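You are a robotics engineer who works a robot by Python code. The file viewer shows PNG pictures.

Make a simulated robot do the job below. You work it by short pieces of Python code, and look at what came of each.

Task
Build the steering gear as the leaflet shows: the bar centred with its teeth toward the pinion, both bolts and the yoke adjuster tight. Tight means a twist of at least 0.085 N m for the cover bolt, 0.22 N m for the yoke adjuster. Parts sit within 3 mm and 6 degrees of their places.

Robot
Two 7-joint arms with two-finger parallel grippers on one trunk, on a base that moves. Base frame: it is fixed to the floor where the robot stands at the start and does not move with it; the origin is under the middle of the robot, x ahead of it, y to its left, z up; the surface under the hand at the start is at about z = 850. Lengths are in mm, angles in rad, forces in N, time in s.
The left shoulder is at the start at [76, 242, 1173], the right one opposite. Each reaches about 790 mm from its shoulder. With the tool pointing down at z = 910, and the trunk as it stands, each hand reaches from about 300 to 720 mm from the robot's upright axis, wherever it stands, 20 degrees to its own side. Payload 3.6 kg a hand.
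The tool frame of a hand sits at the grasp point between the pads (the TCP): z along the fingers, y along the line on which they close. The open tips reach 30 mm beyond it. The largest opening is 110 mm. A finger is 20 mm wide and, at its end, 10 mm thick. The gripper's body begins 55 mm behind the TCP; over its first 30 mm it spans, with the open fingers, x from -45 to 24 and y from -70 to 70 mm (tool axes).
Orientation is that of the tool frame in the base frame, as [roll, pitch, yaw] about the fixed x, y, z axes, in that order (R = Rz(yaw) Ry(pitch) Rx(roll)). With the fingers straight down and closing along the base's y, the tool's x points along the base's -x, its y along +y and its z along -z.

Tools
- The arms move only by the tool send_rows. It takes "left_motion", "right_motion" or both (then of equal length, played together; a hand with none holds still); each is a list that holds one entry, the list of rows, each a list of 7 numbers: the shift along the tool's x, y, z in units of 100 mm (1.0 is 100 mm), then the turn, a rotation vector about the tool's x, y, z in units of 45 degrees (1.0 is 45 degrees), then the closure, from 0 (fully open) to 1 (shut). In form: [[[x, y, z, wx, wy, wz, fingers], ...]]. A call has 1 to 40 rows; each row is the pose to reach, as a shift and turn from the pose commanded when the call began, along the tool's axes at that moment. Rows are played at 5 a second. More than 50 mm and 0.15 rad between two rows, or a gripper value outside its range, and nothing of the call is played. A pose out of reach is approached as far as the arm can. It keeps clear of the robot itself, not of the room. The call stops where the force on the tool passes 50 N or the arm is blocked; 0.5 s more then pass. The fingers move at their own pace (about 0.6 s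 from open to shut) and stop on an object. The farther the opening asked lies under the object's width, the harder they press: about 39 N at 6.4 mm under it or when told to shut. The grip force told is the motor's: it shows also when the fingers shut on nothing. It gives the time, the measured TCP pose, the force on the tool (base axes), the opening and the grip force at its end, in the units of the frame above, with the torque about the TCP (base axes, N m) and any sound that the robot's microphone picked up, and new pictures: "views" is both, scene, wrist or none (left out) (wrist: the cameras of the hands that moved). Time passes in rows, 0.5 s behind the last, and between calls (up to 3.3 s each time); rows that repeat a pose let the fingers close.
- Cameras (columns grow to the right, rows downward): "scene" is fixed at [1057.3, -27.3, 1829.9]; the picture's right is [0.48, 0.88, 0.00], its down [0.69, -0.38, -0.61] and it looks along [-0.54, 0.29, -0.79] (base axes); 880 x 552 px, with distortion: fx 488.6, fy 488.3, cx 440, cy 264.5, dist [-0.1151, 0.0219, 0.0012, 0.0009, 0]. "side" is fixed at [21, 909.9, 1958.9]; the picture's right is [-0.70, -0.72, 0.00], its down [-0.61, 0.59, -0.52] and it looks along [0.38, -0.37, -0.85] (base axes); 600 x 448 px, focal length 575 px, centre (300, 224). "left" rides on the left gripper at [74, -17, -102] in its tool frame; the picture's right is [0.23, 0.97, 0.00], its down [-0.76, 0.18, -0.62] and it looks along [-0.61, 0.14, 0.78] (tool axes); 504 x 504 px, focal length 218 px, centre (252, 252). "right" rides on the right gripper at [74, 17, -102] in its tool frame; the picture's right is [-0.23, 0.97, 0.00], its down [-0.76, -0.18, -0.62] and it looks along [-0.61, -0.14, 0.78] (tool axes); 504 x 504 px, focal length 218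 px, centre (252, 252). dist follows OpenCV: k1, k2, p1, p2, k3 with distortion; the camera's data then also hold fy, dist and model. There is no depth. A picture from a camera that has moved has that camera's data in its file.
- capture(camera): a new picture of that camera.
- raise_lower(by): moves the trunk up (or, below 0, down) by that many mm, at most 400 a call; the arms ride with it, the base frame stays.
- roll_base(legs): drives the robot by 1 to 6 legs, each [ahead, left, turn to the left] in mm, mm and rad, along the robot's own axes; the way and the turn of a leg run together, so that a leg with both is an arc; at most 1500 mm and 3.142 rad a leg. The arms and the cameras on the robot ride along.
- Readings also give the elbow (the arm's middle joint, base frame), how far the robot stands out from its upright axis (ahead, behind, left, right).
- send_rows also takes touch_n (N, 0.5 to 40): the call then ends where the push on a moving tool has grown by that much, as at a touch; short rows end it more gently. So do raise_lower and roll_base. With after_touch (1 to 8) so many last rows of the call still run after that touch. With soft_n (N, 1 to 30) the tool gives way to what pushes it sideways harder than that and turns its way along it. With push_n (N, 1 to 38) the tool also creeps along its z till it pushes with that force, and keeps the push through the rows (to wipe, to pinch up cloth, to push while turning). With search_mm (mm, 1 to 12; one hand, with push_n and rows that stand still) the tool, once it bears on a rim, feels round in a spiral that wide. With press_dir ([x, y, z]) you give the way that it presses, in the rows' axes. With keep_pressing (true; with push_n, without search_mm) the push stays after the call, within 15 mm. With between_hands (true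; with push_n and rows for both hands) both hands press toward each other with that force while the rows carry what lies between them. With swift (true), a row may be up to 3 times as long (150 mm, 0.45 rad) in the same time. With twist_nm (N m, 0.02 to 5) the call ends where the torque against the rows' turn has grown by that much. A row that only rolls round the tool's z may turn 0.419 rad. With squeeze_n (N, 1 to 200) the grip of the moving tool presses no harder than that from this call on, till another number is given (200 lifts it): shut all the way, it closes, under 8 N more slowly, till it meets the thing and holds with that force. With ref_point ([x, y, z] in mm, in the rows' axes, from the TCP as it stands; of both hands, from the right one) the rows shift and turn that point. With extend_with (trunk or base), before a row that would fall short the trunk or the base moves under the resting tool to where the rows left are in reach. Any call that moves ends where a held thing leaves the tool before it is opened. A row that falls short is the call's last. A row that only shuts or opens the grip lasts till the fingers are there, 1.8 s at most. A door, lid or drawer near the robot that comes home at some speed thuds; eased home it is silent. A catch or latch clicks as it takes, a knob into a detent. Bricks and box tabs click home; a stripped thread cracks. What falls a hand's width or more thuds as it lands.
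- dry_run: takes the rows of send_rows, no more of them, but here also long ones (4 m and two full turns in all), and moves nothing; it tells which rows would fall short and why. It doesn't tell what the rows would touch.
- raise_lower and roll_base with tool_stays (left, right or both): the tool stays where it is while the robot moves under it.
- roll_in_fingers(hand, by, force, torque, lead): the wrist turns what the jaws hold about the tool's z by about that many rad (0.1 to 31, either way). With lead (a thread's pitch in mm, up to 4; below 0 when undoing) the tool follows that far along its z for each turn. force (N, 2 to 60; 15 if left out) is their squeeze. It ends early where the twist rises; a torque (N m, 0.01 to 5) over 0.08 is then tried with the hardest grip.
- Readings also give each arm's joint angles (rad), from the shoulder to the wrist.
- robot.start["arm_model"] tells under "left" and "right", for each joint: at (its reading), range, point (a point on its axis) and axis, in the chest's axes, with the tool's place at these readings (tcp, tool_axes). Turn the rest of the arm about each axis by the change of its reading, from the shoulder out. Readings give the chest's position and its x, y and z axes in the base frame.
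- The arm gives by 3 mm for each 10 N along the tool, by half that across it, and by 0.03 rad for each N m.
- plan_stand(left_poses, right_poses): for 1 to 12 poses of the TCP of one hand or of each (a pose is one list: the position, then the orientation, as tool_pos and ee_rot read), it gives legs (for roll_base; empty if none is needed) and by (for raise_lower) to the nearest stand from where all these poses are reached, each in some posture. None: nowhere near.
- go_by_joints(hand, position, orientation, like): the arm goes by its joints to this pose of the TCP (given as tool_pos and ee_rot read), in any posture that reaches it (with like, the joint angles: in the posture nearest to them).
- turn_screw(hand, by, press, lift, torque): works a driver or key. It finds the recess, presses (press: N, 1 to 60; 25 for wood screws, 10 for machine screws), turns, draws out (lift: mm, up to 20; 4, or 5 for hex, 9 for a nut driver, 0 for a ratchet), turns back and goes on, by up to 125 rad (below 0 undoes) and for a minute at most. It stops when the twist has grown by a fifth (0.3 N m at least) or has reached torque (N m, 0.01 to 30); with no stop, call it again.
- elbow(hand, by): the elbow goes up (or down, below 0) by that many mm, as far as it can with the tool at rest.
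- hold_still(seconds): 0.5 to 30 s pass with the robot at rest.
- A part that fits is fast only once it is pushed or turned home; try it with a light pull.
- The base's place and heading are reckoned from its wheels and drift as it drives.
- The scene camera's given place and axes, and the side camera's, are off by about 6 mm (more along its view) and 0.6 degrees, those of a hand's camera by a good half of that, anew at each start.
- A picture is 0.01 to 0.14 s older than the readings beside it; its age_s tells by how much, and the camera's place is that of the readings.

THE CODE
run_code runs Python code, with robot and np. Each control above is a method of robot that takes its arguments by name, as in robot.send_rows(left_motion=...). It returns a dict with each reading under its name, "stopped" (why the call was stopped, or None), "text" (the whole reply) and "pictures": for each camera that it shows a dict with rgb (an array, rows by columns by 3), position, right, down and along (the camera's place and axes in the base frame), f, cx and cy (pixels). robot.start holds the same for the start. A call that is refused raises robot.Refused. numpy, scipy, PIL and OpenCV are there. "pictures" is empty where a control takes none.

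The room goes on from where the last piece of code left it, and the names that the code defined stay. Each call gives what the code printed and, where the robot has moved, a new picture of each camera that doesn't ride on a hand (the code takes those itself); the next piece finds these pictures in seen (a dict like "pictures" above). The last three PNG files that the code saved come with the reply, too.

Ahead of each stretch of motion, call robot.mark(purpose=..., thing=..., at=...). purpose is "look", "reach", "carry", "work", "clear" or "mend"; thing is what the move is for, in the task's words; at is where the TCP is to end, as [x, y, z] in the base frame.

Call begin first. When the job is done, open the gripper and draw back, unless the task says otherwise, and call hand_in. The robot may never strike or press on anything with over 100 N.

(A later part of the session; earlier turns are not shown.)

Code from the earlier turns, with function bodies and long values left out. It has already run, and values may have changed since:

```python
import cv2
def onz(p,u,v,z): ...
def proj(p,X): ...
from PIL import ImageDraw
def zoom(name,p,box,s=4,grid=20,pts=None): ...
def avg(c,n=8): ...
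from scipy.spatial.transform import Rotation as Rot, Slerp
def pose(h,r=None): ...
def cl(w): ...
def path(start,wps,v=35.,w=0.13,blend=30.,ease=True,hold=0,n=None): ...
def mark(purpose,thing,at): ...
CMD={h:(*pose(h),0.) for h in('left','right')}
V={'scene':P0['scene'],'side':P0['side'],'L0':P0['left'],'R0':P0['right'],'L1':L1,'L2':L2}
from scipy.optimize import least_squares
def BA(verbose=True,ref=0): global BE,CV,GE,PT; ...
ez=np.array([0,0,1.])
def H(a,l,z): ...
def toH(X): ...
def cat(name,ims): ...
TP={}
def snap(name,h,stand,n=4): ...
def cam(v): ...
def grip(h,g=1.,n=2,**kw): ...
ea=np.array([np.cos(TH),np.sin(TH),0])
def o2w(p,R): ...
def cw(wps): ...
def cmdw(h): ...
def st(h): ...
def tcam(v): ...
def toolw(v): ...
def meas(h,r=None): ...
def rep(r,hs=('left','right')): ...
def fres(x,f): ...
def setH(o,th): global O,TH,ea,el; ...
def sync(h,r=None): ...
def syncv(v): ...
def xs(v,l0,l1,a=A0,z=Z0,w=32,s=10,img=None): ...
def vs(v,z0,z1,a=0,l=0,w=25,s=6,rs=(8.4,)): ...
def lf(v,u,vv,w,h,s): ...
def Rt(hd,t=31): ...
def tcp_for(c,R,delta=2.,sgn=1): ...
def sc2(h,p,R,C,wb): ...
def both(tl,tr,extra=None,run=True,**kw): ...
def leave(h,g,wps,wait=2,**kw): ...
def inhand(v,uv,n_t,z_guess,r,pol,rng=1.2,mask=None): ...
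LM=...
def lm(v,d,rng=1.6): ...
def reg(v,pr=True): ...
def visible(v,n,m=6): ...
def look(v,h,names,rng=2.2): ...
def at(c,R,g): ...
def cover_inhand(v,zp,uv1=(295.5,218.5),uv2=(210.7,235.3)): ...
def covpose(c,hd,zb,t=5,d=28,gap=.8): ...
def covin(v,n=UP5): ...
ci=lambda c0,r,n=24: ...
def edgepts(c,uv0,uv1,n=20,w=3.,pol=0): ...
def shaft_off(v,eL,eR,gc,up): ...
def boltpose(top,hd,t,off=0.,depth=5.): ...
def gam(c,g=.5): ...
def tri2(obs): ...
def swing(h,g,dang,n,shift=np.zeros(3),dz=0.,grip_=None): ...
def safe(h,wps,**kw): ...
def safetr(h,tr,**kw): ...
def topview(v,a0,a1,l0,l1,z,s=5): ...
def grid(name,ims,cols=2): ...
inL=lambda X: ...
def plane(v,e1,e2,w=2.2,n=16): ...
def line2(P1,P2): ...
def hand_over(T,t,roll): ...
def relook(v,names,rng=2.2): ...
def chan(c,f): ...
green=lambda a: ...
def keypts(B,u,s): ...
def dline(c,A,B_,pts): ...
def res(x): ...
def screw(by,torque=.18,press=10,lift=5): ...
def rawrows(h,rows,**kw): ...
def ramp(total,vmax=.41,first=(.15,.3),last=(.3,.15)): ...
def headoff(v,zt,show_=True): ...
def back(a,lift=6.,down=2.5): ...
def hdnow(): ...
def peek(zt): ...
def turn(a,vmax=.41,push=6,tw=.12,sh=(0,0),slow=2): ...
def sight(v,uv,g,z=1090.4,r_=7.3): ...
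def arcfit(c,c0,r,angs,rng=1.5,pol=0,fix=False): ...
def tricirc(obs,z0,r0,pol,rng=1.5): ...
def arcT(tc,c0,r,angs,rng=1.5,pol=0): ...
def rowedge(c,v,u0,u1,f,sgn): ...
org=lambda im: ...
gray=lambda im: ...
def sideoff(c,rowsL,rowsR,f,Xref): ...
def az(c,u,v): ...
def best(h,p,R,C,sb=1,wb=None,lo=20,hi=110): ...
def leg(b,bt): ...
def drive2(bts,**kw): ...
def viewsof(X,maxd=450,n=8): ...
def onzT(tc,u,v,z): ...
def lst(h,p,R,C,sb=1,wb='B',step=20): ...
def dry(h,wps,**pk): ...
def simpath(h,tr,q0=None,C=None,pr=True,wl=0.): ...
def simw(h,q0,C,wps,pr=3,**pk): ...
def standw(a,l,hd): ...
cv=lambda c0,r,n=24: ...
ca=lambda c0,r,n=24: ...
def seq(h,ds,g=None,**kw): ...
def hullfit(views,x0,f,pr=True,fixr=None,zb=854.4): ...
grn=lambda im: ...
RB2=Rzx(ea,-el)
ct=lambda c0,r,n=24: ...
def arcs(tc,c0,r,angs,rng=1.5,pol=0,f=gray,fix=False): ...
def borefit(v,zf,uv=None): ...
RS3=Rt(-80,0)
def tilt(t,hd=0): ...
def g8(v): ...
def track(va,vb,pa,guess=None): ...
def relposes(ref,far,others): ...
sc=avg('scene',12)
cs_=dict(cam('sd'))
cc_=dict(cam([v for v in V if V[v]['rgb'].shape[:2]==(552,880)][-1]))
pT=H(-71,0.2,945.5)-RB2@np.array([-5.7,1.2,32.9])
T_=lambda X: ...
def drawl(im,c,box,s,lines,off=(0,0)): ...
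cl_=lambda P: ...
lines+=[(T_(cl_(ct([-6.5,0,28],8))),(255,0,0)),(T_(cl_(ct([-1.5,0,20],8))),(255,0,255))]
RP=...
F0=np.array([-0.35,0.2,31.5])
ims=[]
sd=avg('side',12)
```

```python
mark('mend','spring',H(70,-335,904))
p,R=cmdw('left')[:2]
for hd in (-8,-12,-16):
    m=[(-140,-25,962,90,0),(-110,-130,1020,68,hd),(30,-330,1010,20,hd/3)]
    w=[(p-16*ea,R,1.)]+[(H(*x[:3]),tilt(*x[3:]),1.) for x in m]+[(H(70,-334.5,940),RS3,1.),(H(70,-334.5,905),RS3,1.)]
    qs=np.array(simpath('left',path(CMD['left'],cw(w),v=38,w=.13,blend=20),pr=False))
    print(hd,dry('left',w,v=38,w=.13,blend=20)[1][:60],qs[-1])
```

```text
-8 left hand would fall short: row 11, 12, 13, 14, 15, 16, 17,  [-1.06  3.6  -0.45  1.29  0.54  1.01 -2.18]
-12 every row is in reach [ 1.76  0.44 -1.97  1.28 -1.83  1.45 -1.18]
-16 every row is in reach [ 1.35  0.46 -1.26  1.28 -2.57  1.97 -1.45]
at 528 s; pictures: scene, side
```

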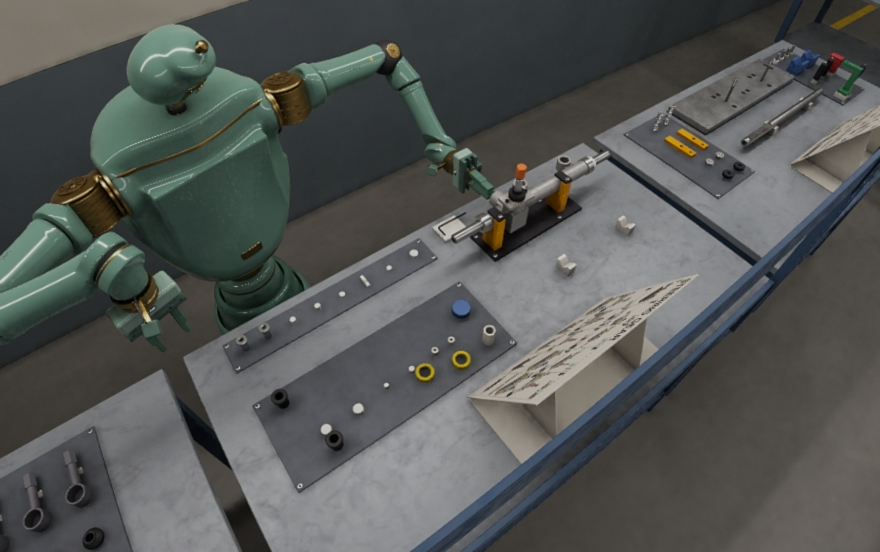

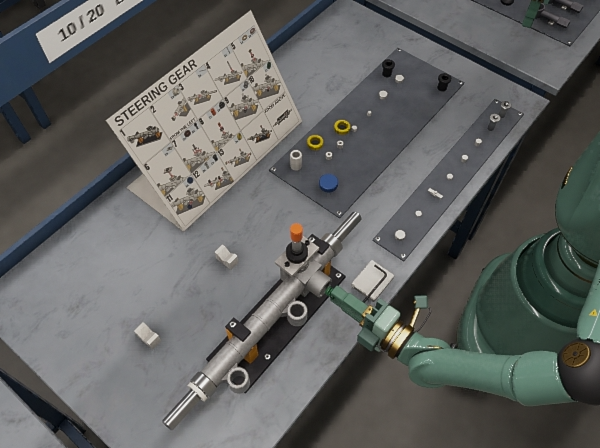

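```python
hd=-13
m=[(-140,-25,962,90,0),(-110,-130,1020,68,hd),(30,-330,1010,20,hd/3)]
w=[(p-16*ea,R,1.)]+[(H(*x[:3]),tilt(*x[3:]),1.) for x in m]+[(H(70,-334.5,940),RS3,1.),(H(70,-334.5,908),RS3,1.)]
r=safe('left',w,v=38,w=.13,blend=20)
cL=snap('L141','left',5,n=6)
ok=r is not None and not r['stopped'] and np.linalg.norm(pose('left')[0]-CMD['left'][0])<4
if ok: r=seq('left',[(0,0,-d) for d in (3,5,7,8,9,10,11,12,13,14,15,16,17)],touch_n=2.5)
cL=snap('L142','left',5,n=6)
cat('a.png',[zoom(None,gam(cam(v),.7),(220,185,290,250),9,10) for v in ('L130','L141','L142')])
```

```text
t 531.9 stopped: None
  left [510.  220.1 908. ] F [-0.2, 0.3, 1.0] mean None T [0.01, 0.03, 0.03] w 16.7 gf 7.5 q [1.696, 0.473, -1.833, 1.306, -1.974, 1.555, -1.204]
   H cmd [  70.  -334.5  908. ] meas [  68.83 -335.56  908.  ] F(a,l,z) [-0.16  0.32  1.  ] T [0.01 0.03 0.03]
t 533.6 stopped: stopped in row 6 (left hand): the force on the tool changed by as much as was asked; the commanded pose now lies on the row's line, as far along as the tool got
  left [510.9 220.3 901.2] F [-0.1, 0.0, 0.0] mean None T [0.0, -0.01, 0.01] w 16.7 gf 7.7 q [1.682, 0.466, -1.833, 1.292, -1.976, 1.541, -1.204]
   H cmd [  69.1  -335.5   900.78] meas [  69.75 -335.45  901.2 ] F(a,l,z) [-0.1   0.01  0.  ] T [-0.   -0.01  0.01]
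at 534 s; pictures: scene, side, a.png
```

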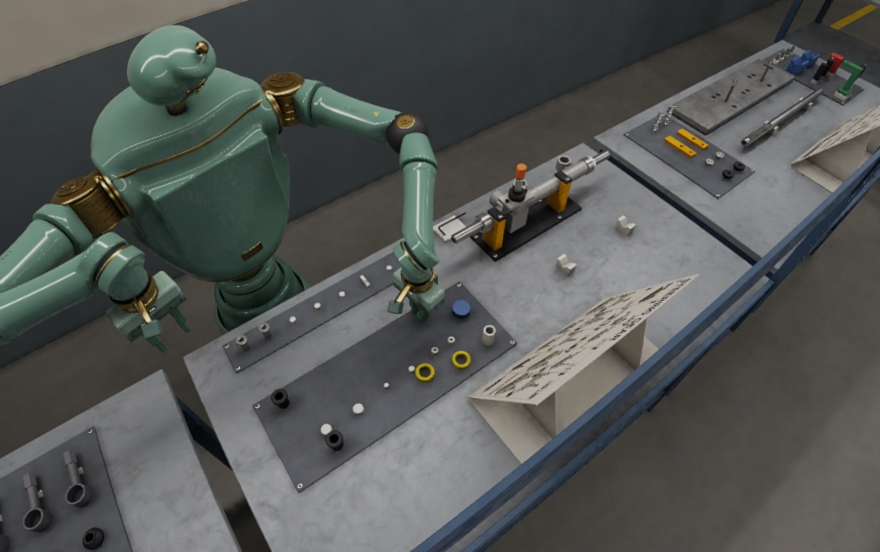

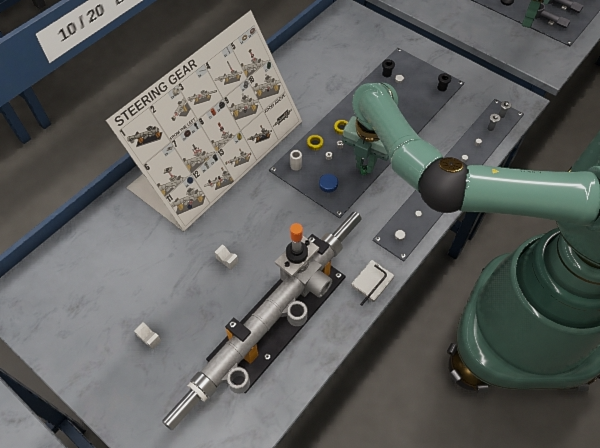

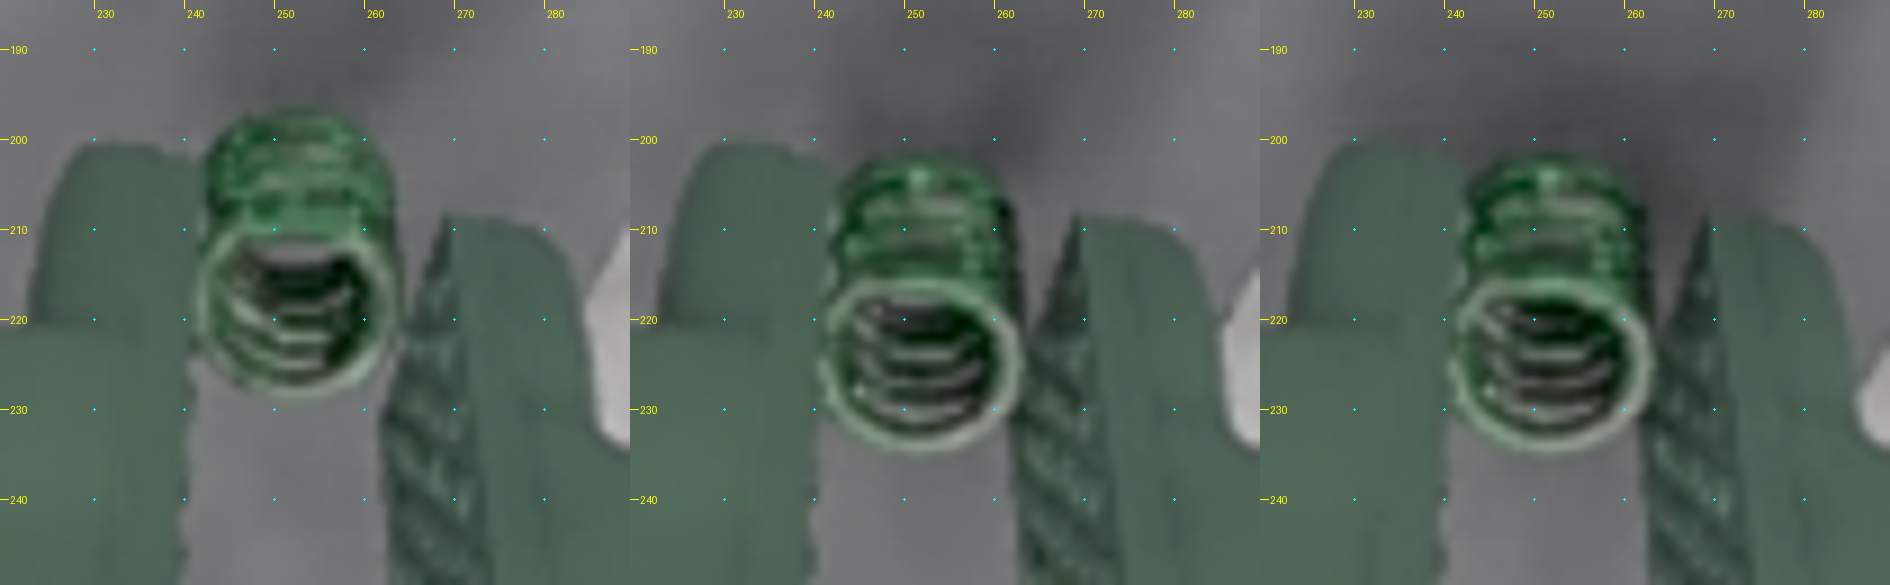

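```python
r=seq('left',[(0,0,-.8),(0,0,-1.5),(0,0,-1.5),(0,0,-1.5)])
cL=snap('L143','left',5,n=6)
cat('a.png',[zoom(None,gam(cam(v),.7),(220,185,290,250),9,10) for v in ('L142','L143')])
```

```text
t 534.5 stopped: None
  left [510.  220.4 900. ] F [-0.6, -0.8, 3.9] mean [-0.06, -0.08, 3.14] T [-0.01, 0.02, 0.0] w 16.8 gf 7.4 q [1.681, 0.464, -1.833, 1.288, -1.976, 1.541, -1.206]
   H cmd [  69.1  -335.5   899.28] meas [  68.86 -335.26  900.  ] F(a,l,z) [-0.69 -0.72  3.9 ] T [-0.01  0.02  0.  ]
at 535 s; pictures: scene, side, a.png
```

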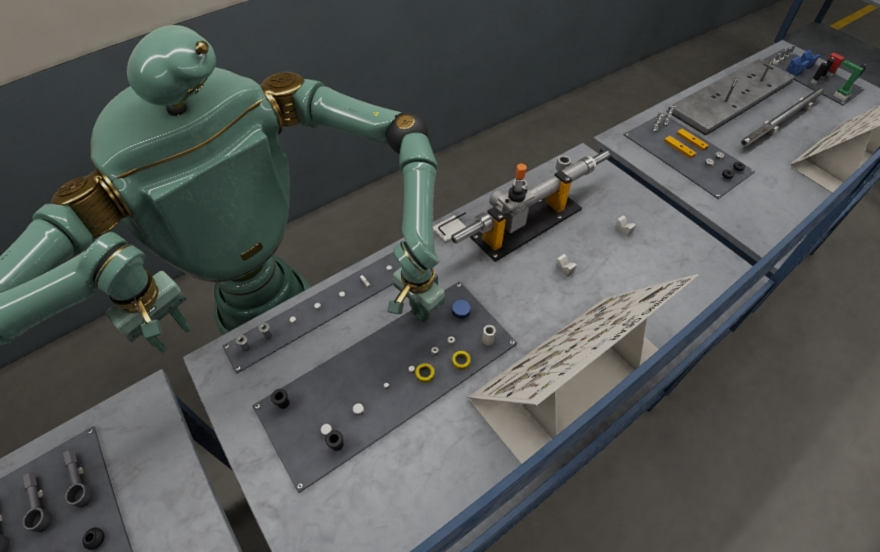

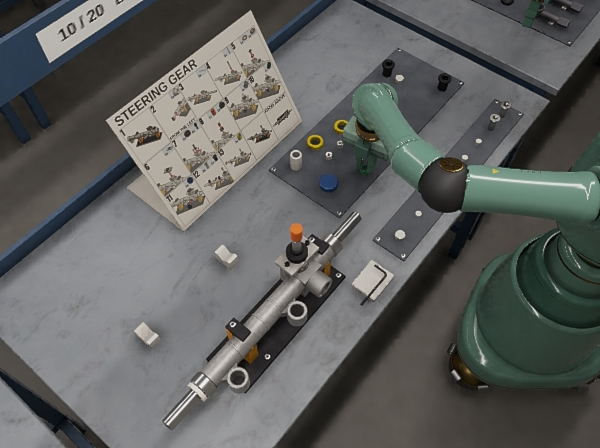

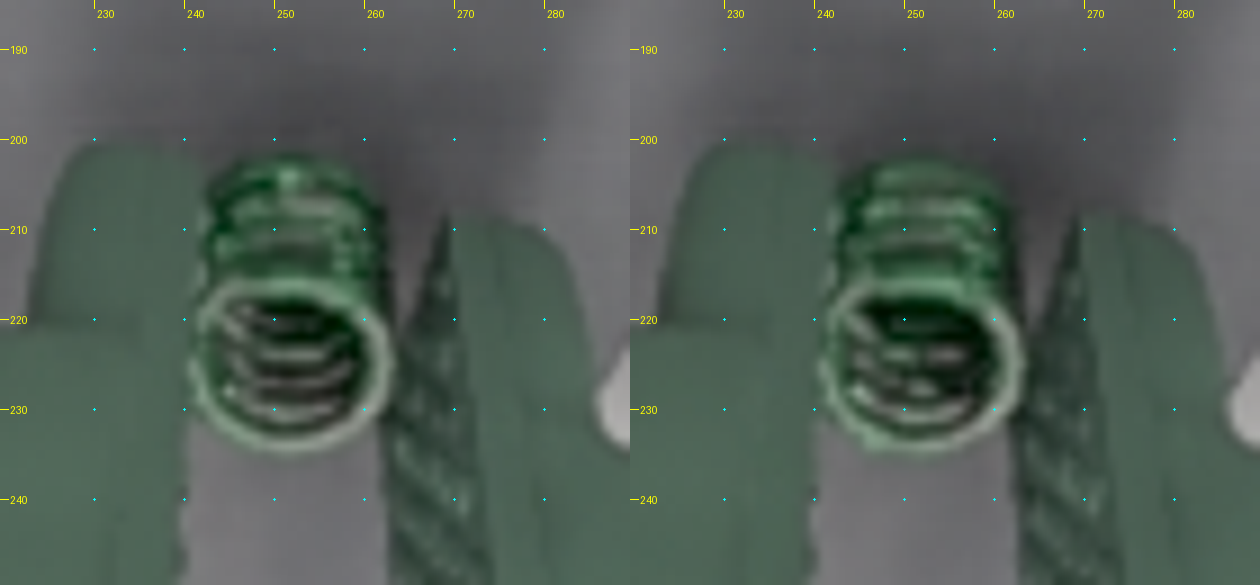

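```python
g1=cl(22)
r=seq('left',[(0,0,.9),(0,0,.9,g1),(0,0,.9,g1),(-.4,2.5,5.3,g1),(-.4,2.5,5.3,g1)])
cL=snap('L144','left',5,n=6)
def relposes2(ref,far,others,box):
    mask=np.zeros((504,504),np.uint8); mask[5:255,5:500]=255; mask[box[1]:,box[0]:box[2]]=0
    pa=cv2.goodFeaturesToTrack(g8(ref),200,.03,7,mask=mask)[:,0]; c=cam(ref); tc=tcam(ref); p0,R0=toolw(ref)[:2]
    X=np.array([onz(c,*u,857.) for u in pa]); Xt=(X-p0)@R0
    for v in others:
        pb,ok=track(ref,v,pa)
        f=lambda x:(proj(tc,(Xt[ok]-x[:3])@Rot.from_rotvec(x[3:]/200).as_matrix())-pb[ok]).ravel()
        s=least_squares(f,np.zeros(6),loss='soft_l1',f_scale=.2); print(v,'shift in tool of',ref,s.x[:3].round(2),np.degrees(s.x[3:]/200).round(2),ok.sum(),np.median(np.abs(s.fun)).round(2))
relposes2('L129',None,['L125','L127','L128','L143','L144'],(195,185,305))
cat('a.png',[zoom(None,gam(cam(v),.7),(220,185,290,250),9,10) for v in ('L128','L144')])
```

```text
t 536.1 stopped: None
  left [509.9 224.4 905.5] F [-0.6, -0.3, -0.9] mean None T [-0.03, 0.0, -0.01] w 21.6 gf 0.1 q [1.691, 0.475, -1.834, 1.299, -1.972, 1.55, -1.211]
   H cmd [  68.7  -333.    904.58] meas [  69.15 -331.27  905.5 ] F(a,l,z) [-0.63 -0.23 -0.9 ] T [-0.03  0.   -0.01]
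L125 shift in tool of L129 [ 0.52 -0.49  2.19] [ 0.15 -0.22  0.33] 51 0.13
L127 shift in tool of L129 [ 0.16 -1.43 -0.09] [0.08 0.2  0.03] 58 0.2
L128 shift in tool of L129 [ 0.34 -0.28  0.54] [0.08 0.09 0.04] 52 0.14
L143 shift in tool of L129 [0.3  0.7  4.93] [0.07 0.06 0.37] 50 0.24
L144 shift in tool of L129 [-3.64  0.55  0.25] [-0.11  0.05  0.33] 55 0.23
at 536 s; pictures: scene, side, a.png
```

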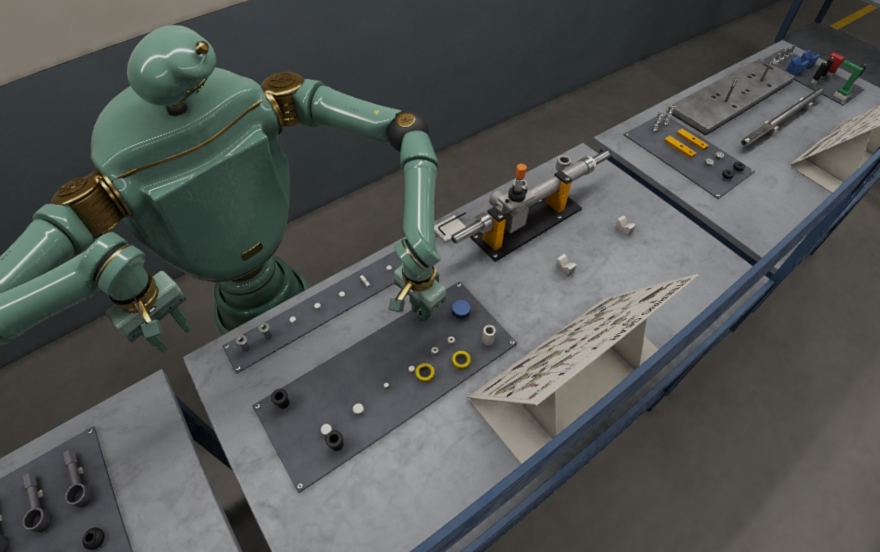

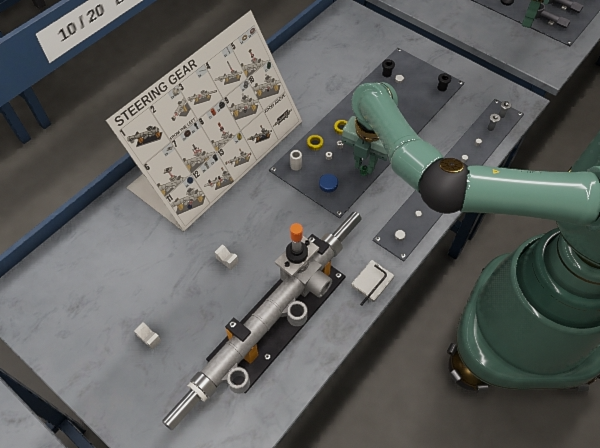

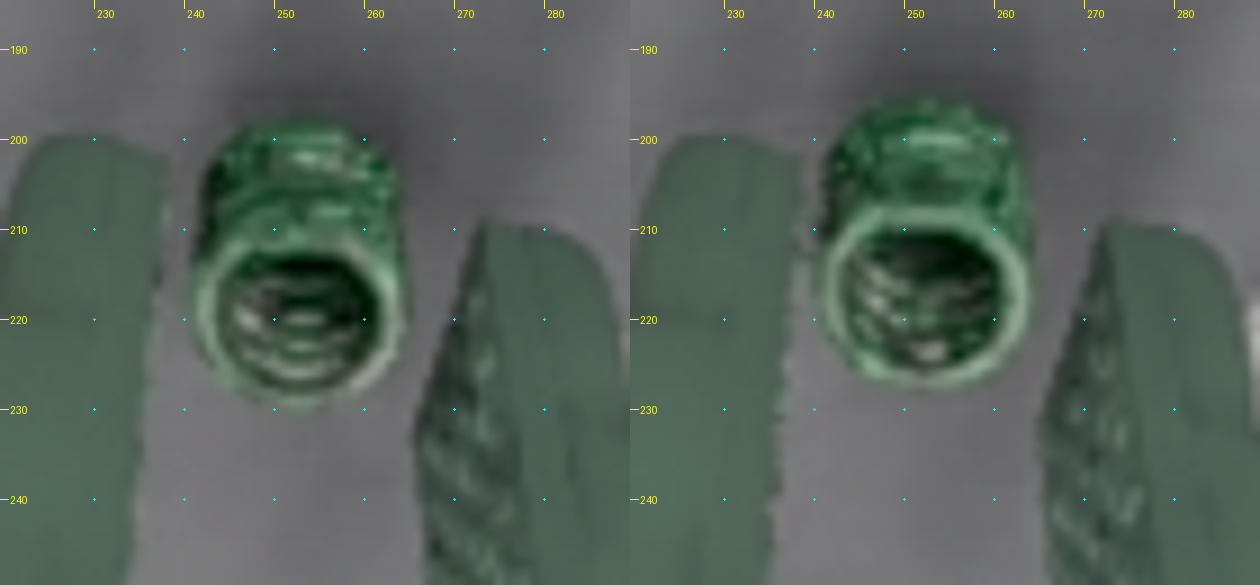

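```python
import inspect
st('left'); st('right'); print(cmdw('left'))
from PIL import Image
c=robot.capture(camera='left')['pictures']['left']; Image.fromarray(c['rgb']).resize((1008,1008),Image.LANCZOS).save('a.png')
c=robot.capture(camera='scene')['pictures']['scene']; Image.fromarray(c['rgb']).save('b.png')
c=robot.capture(camera='side')['pictures']['side']; Image.fromarray(c['rgb']).resize((1200,896),Image.LANCZOS).save('c.png')
```

```text
   H cmd [  68.7  -333.    904.58] meas [  69.15 -331.27  905.5 ] F(a,l,z) [-0.63 -0.23 -0.9 ] T [-0.03  0.   -0.01]
   H cmd [ -46.93 -793.12 1099.43] meas [ -46.29 -792.61 1100.1 ] F(a,l,z) [ 0.16 -0.32  0.1 ] T [ 0.04 -0.    0.02]
(array([512.78, 228.55, 904.58]), array([[ 0.29, -0.96, -0.  ],
       [-0.96, -0.29,  0.  ],
       [-0.  ,  0.  , -1.  ]]))
at 536 s; pictures: a.png, b.png, c.png
```

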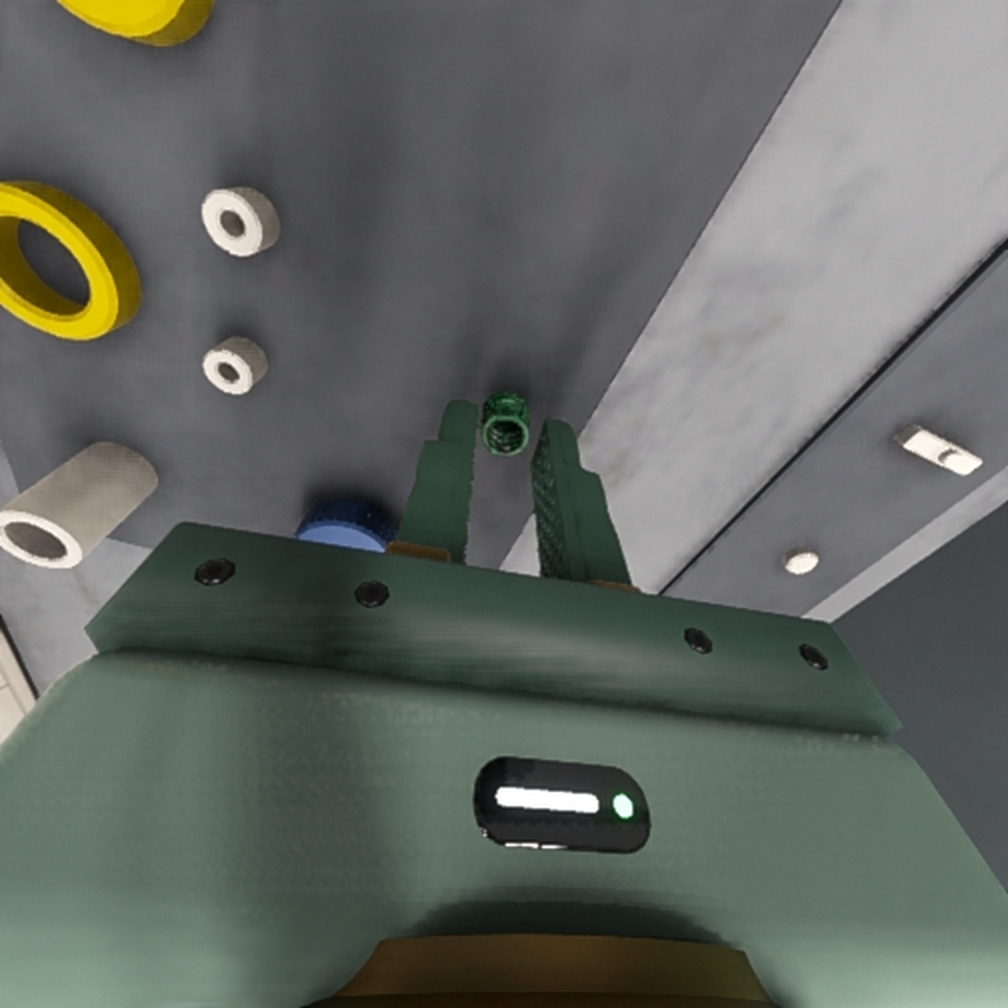

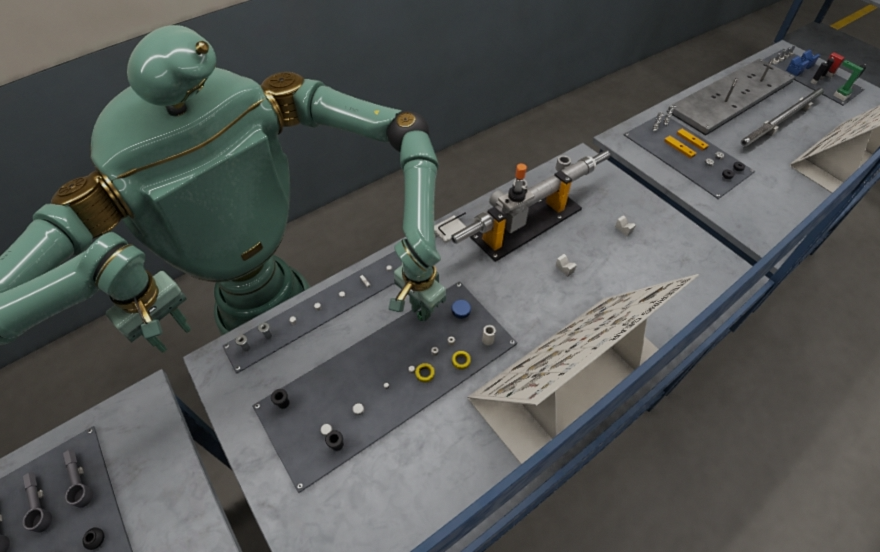

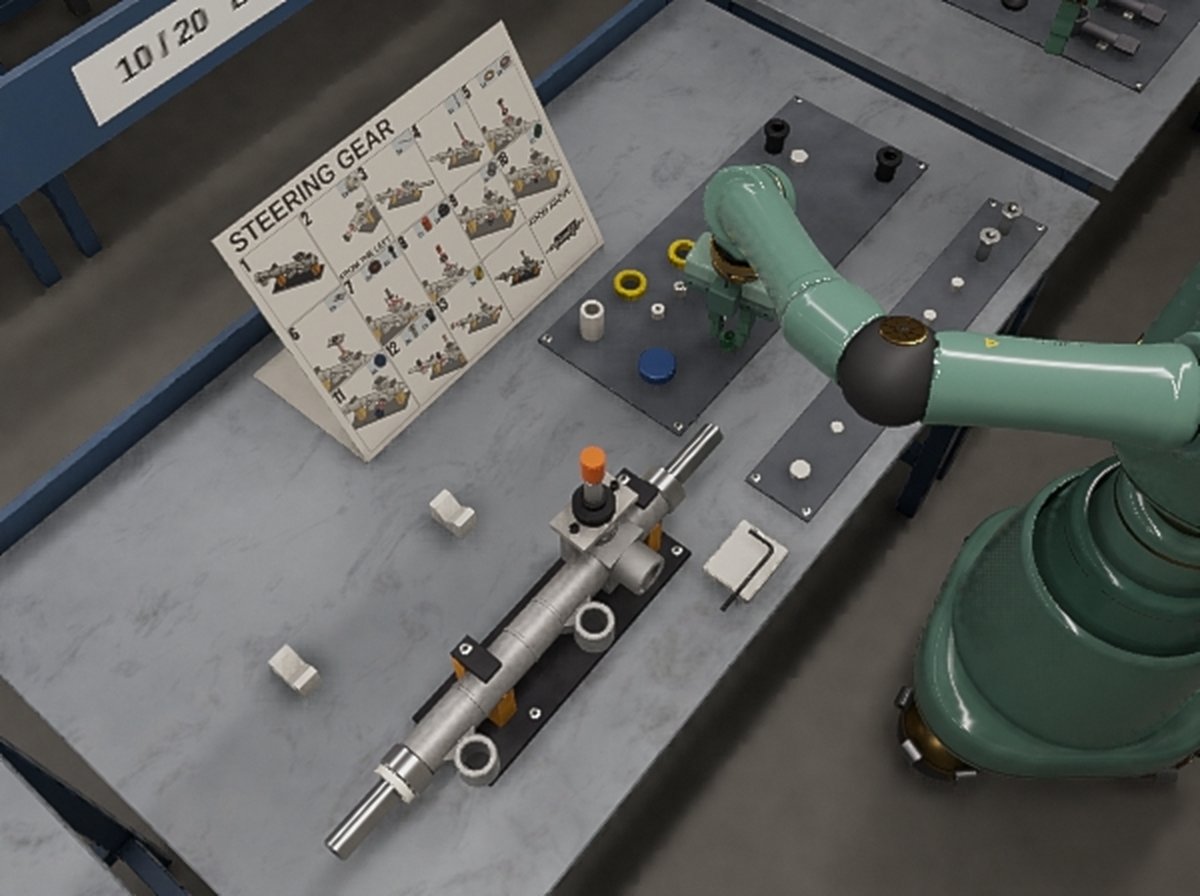

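```python
mark('mend','spring',H(68.7,-333,904.6))
r=grip('left',cl(13),n=3,squeeze_n=7); print(r['text'][:600])
snap('L145','left',5)
cat('a.png',[zoom(None,gam(V[v],.7),(215,180,305,260),s=8,grid=10) for v in ('L129','L145')])
```

```text
t 537.1 stopped: None
  left [510.4 224.1 905.7] F [0.6, -0.8, -0.5] mean [-0.14, -0.03, 0.08] T [0.01, 0.02, 0.01] w 16.9 gf 5.4 q [1.691, 0.473, -1.834, 1.293, -1.97, 1.552, -1.213]
time_s: 537.1
left_tool_pos: [510.4, 224.1, 905.7]
left_ee_rot: [3.138, 0.002, -1.299]
left_force: [0.6, -0.8, -0.5]
left_mean force: [-0.14, -0.03, 0.08]
left_torque: [0.01, 0.02, 0.01]
left_width: 16.9
left_finger_force: 5.4
left_joint angles: [1.691, 0.473, -1.834, 1.293, -1.97, 1.552, -1.213]
left_elbow: [256.6, 342.1, 1169.6]
right_tool_pos: [440.1, -246.1, 1100.1]
right_ee_rot: [-3.139, 0.0, 0.354]
right_force: [0.2, -1.1, -0.2]
right_mean force: [0.28, 0.0, -0.03]
right_torque: [-0.03, -0.03, 0.0]
right_width: 41.7
right_finger_force: 0.0
right_joint angles: [1.937, 1.082, -1.445, 2.204
at 537 s; pictures: scene, side, a.png
```

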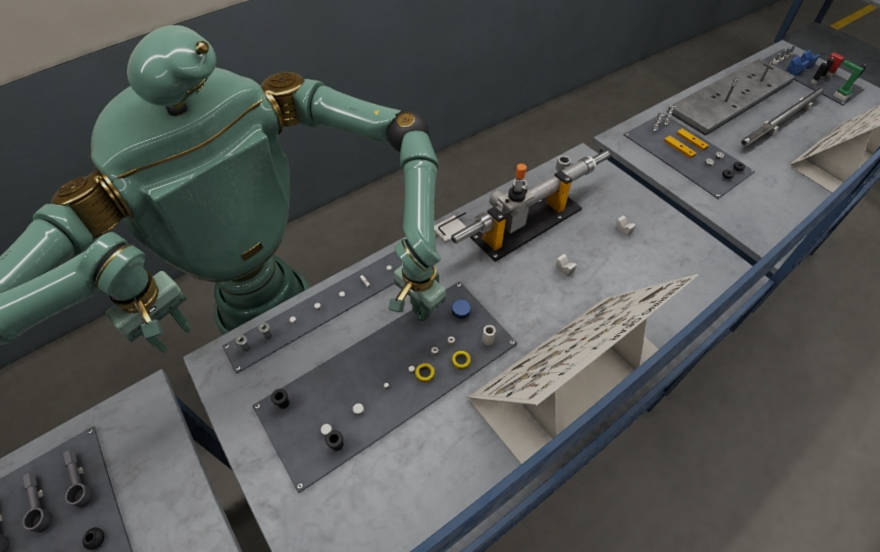

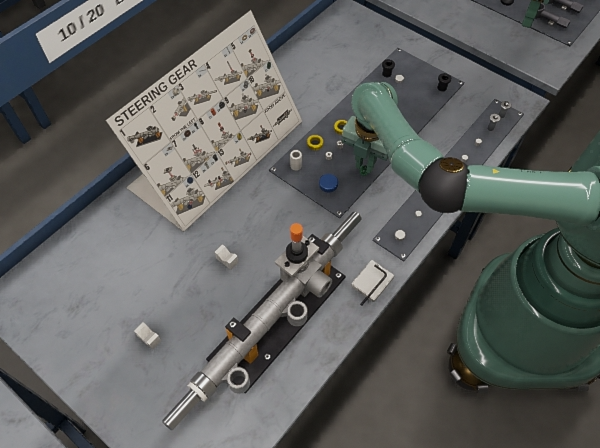

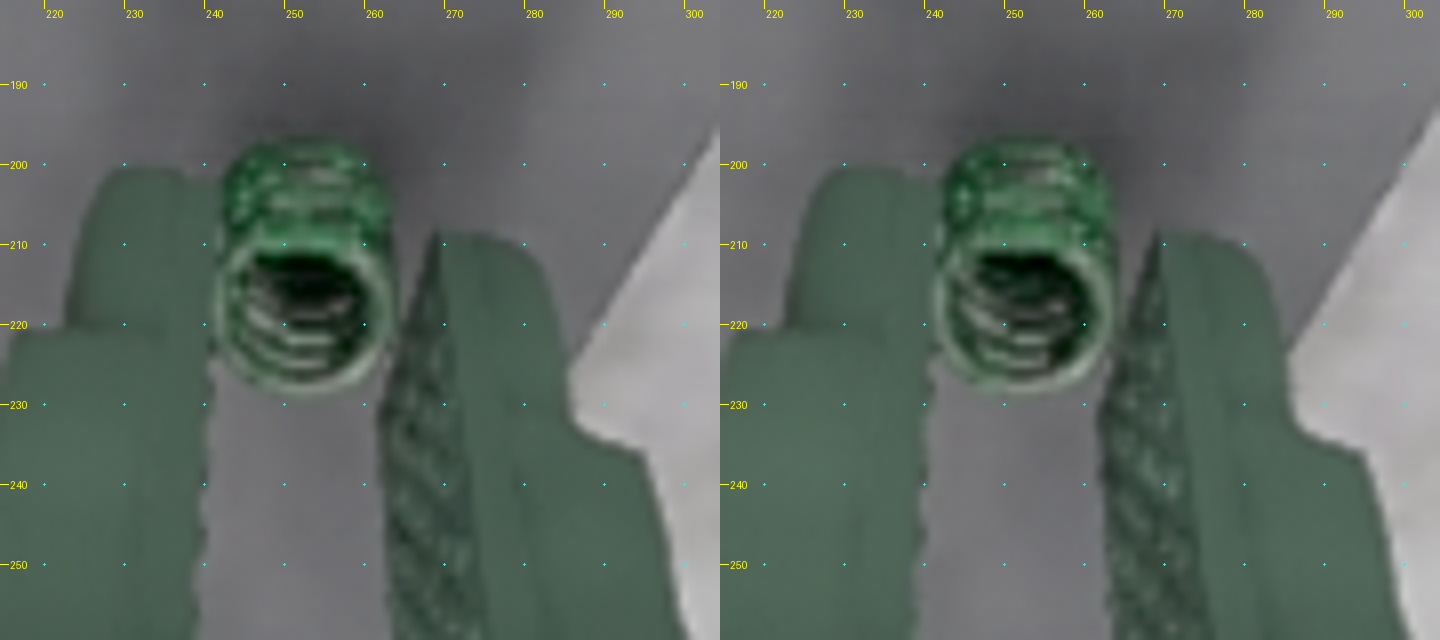

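```python
p,R=cmdw('left'); g=CMD['left'][2]
wps=[(p+25*ez,R,g),(H(30,-325,1010),tilt(22,-3),g),(H(-105,-130,1025),tilt(70,-10),g),(H(-144,-15,958),tilt(90,0),g),(H(-127,-1,944),tilt(90,0),g)]
print(dry('left',wps,v=34,w=.12,blend=20))
print(np.abs(tilt(90,0)-RB2).max())
```

```text
(19, 'every row is in reach')
3.3306690738754696e-16
at 537 s; pictures: scene, side
```

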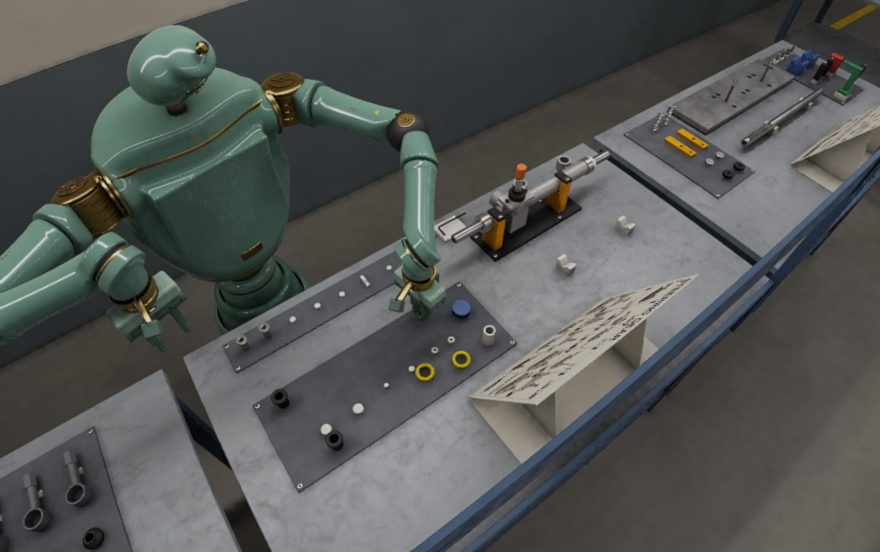

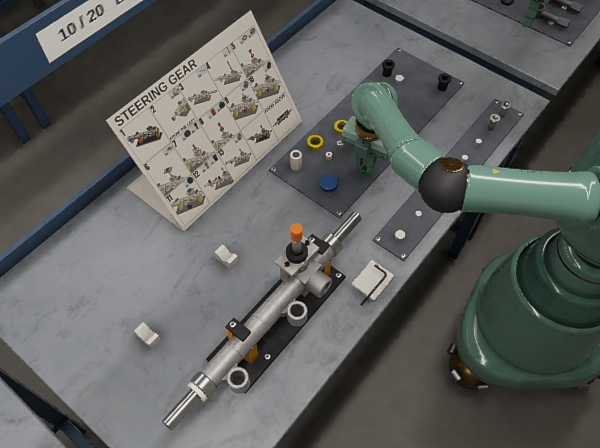

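```python
mark('carry','spring',H(-127,-1,944))
r=safe('left',wps,v=34,w=.12,blend=20)
snap('L146','left',5)
print([k for k in V if k.startswith('L13')])
for v in ('L131','L133','L146'): print(v,toH(o2w(*TP[v])[0]) if 'o2w' in globals() else '')
cat('a.png',[zoom(None,gam(V[v],.7),(195,150,315,270),s=6,grid=10) for v in ('L131','L146')])
```

```text
t 540.7 stopped: stopped in row 16 (left hand): the held thing left the tool; the commanded pose is now the measured one
  left [ 300.2  441.9 1003.1] F [0.7, -0.1, -0.1] mean None T [0.01, 0.02, -0.01] w 12.6 gf 0.1 q [2.012, 1.96, -2.281, 2.121, -2.433, -0.093, -1.011]
   | heard: thud
   H cmd [-118.93  -93.81 1002.69] meas [-118.34  -94.35 1003.1 ] F(a,l,z) [ 0.68 -0.18 -0.1 ] T [ 0.01  0.02 -0.01]
['L13', 'L130', 'L131', 'L132', 'L133', 'L134', 'L135', 'L136', 'L137', 'L138', 'L139']
L131 [-127.38   -3.14  944.7 ]
L133 [-100.3     0.54  945.4 ]
L146 [-118.34  -94.35 1003.1 ]
at 541 s; pictures: scene, side, a.png
```

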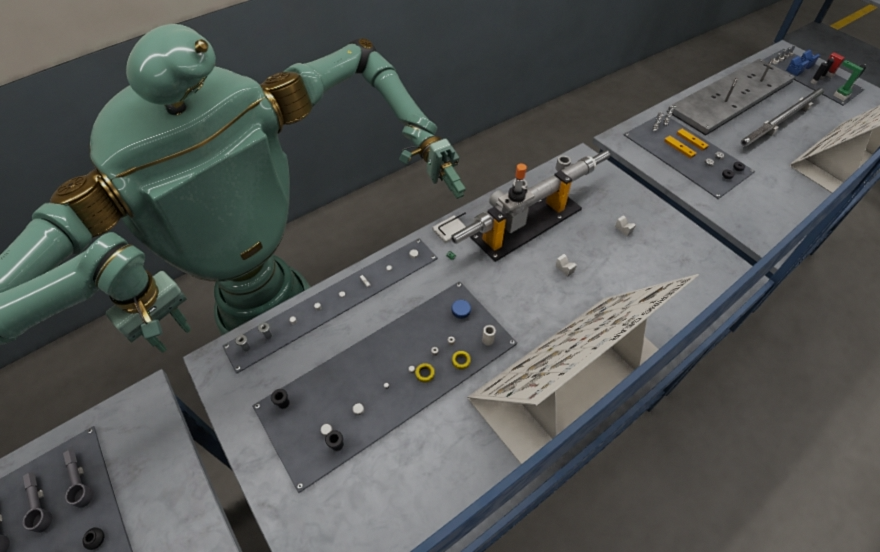

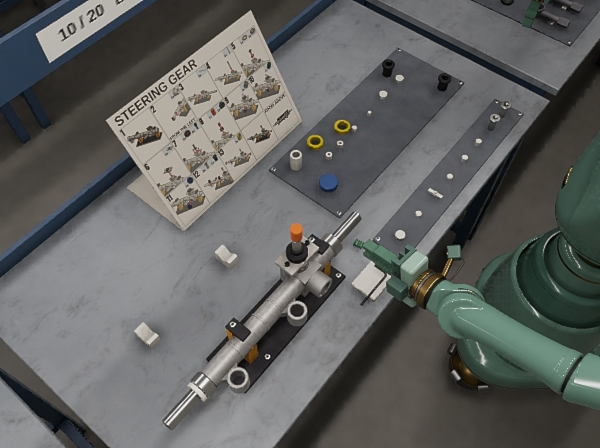

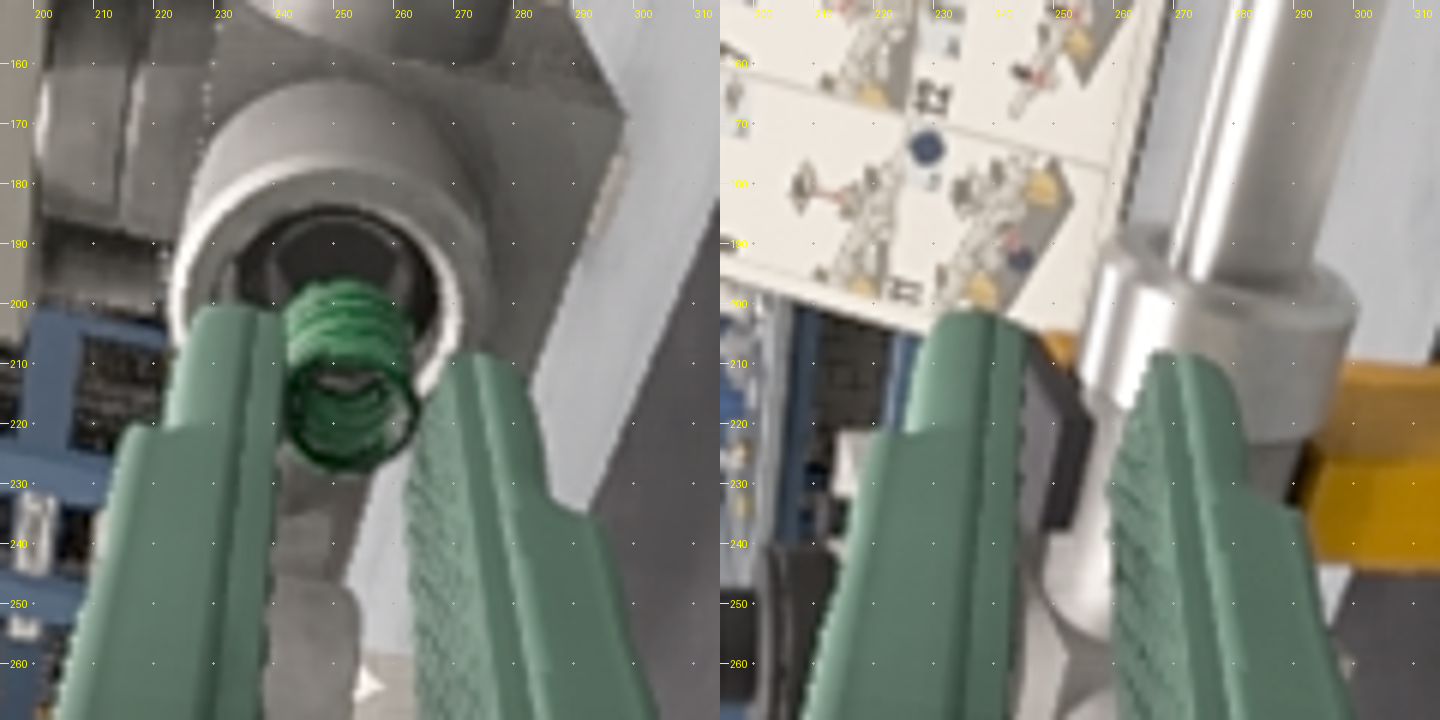

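```python
sc=avg('scene',8); sd=avg('side',8)
cat('a.png',[zoom(None,gam(sc,.7),(415,215,495,285),s=9,grid=10),zoom(None,gam(sd,.7),(330,210,410,280),s=9,grid=10)])
Image.fromarray(V['L146']['rgb']).resize((1008,1008),Image.LANCZOS).save('b.png')
print([k for k in V if not k[0] in 'LR'])
```

```text
['scene', 'side', 'scene1', 'side1', 'sc', 'sd', 'K51', 'K52', 'K53', 'K54', 'K55', 'K56', 'K57', 'K58', 'K59', 'K60', 'K61', 'K62', 'K63', 'K64', 'K65']
at 542 s; pictures: a.png, b.png
```

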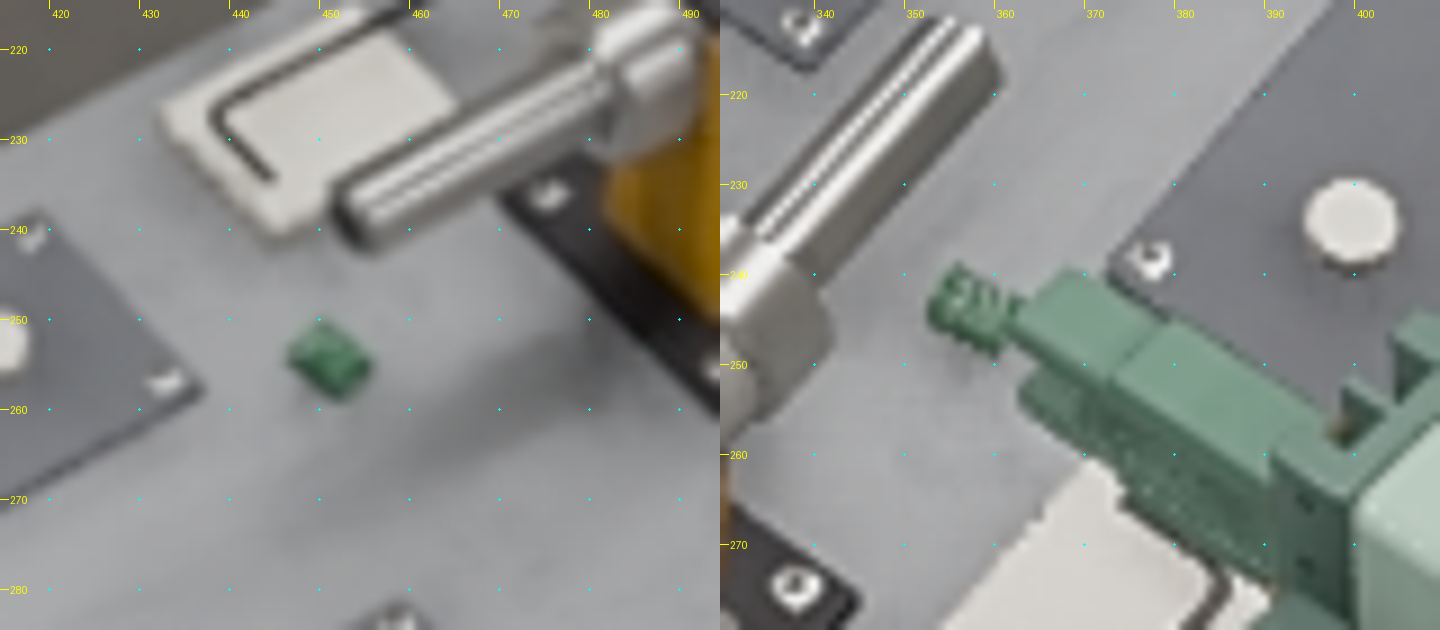

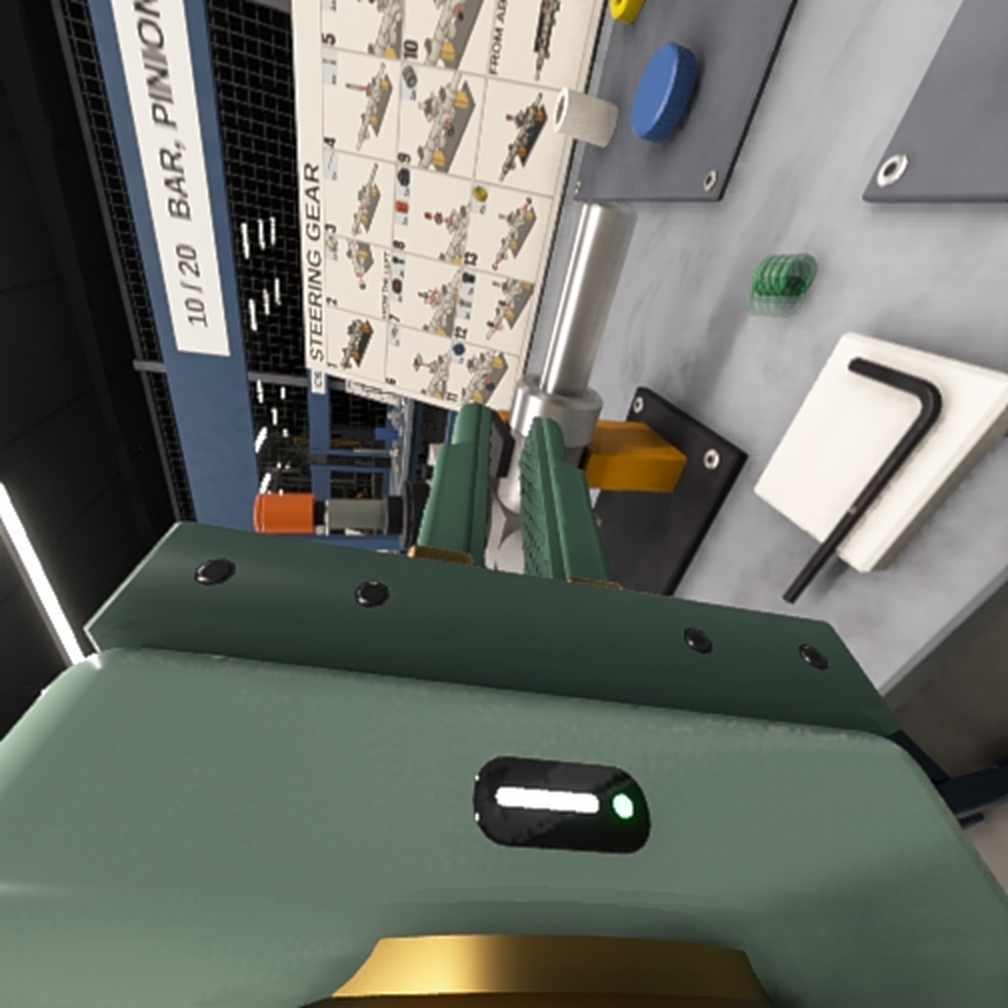

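```python
sc=avg('scene',8); sd=avg('side',8); snap('L147','left',5)
cat('a.png',[zoom(None,gam(sc,.7),(415,215,495,285),s=9,grid=10),zoom(None,gam(sd,.7),(330,210,410,280),s=9,grid=10)])
zoom('b.png',gam(V['L147'],.7),(340,90,440,190),s=9,grid=10)
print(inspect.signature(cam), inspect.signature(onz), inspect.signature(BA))
print(list(LM.keys()) if 'LM' in globals() else None)
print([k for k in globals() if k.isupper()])
```

```text
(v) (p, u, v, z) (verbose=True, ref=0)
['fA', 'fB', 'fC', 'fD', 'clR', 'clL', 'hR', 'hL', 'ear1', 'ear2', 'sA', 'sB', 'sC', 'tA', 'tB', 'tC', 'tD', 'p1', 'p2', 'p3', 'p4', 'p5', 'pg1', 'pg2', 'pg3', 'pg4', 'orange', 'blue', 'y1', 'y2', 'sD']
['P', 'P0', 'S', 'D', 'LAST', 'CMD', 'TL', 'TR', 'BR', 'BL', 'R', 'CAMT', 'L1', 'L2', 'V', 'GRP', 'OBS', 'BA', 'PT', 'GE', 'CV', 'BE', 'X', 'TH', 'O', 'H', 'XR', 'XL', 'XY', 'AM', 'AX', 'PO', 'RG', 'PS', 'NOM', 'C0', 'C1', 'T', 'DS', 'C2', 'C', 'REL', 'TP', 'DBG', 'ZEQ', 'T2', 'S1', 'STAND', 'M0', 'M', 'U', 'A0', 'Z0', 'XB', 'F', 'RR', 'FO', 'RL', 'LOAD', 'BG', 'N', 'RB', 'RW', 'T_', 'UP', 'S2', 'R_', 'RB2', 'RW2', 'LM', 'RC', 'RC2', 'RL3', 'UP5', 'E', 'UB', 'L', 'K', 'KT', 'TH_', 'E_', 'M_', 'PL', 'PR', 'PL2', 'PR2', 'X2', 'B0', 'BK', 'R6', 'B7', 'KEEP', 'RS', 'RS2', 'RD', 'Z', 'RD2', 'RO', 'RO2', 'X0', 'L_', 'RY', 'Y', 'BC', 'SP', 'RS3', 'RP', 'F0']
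at 542 s; pictures: a.png, b.png
```

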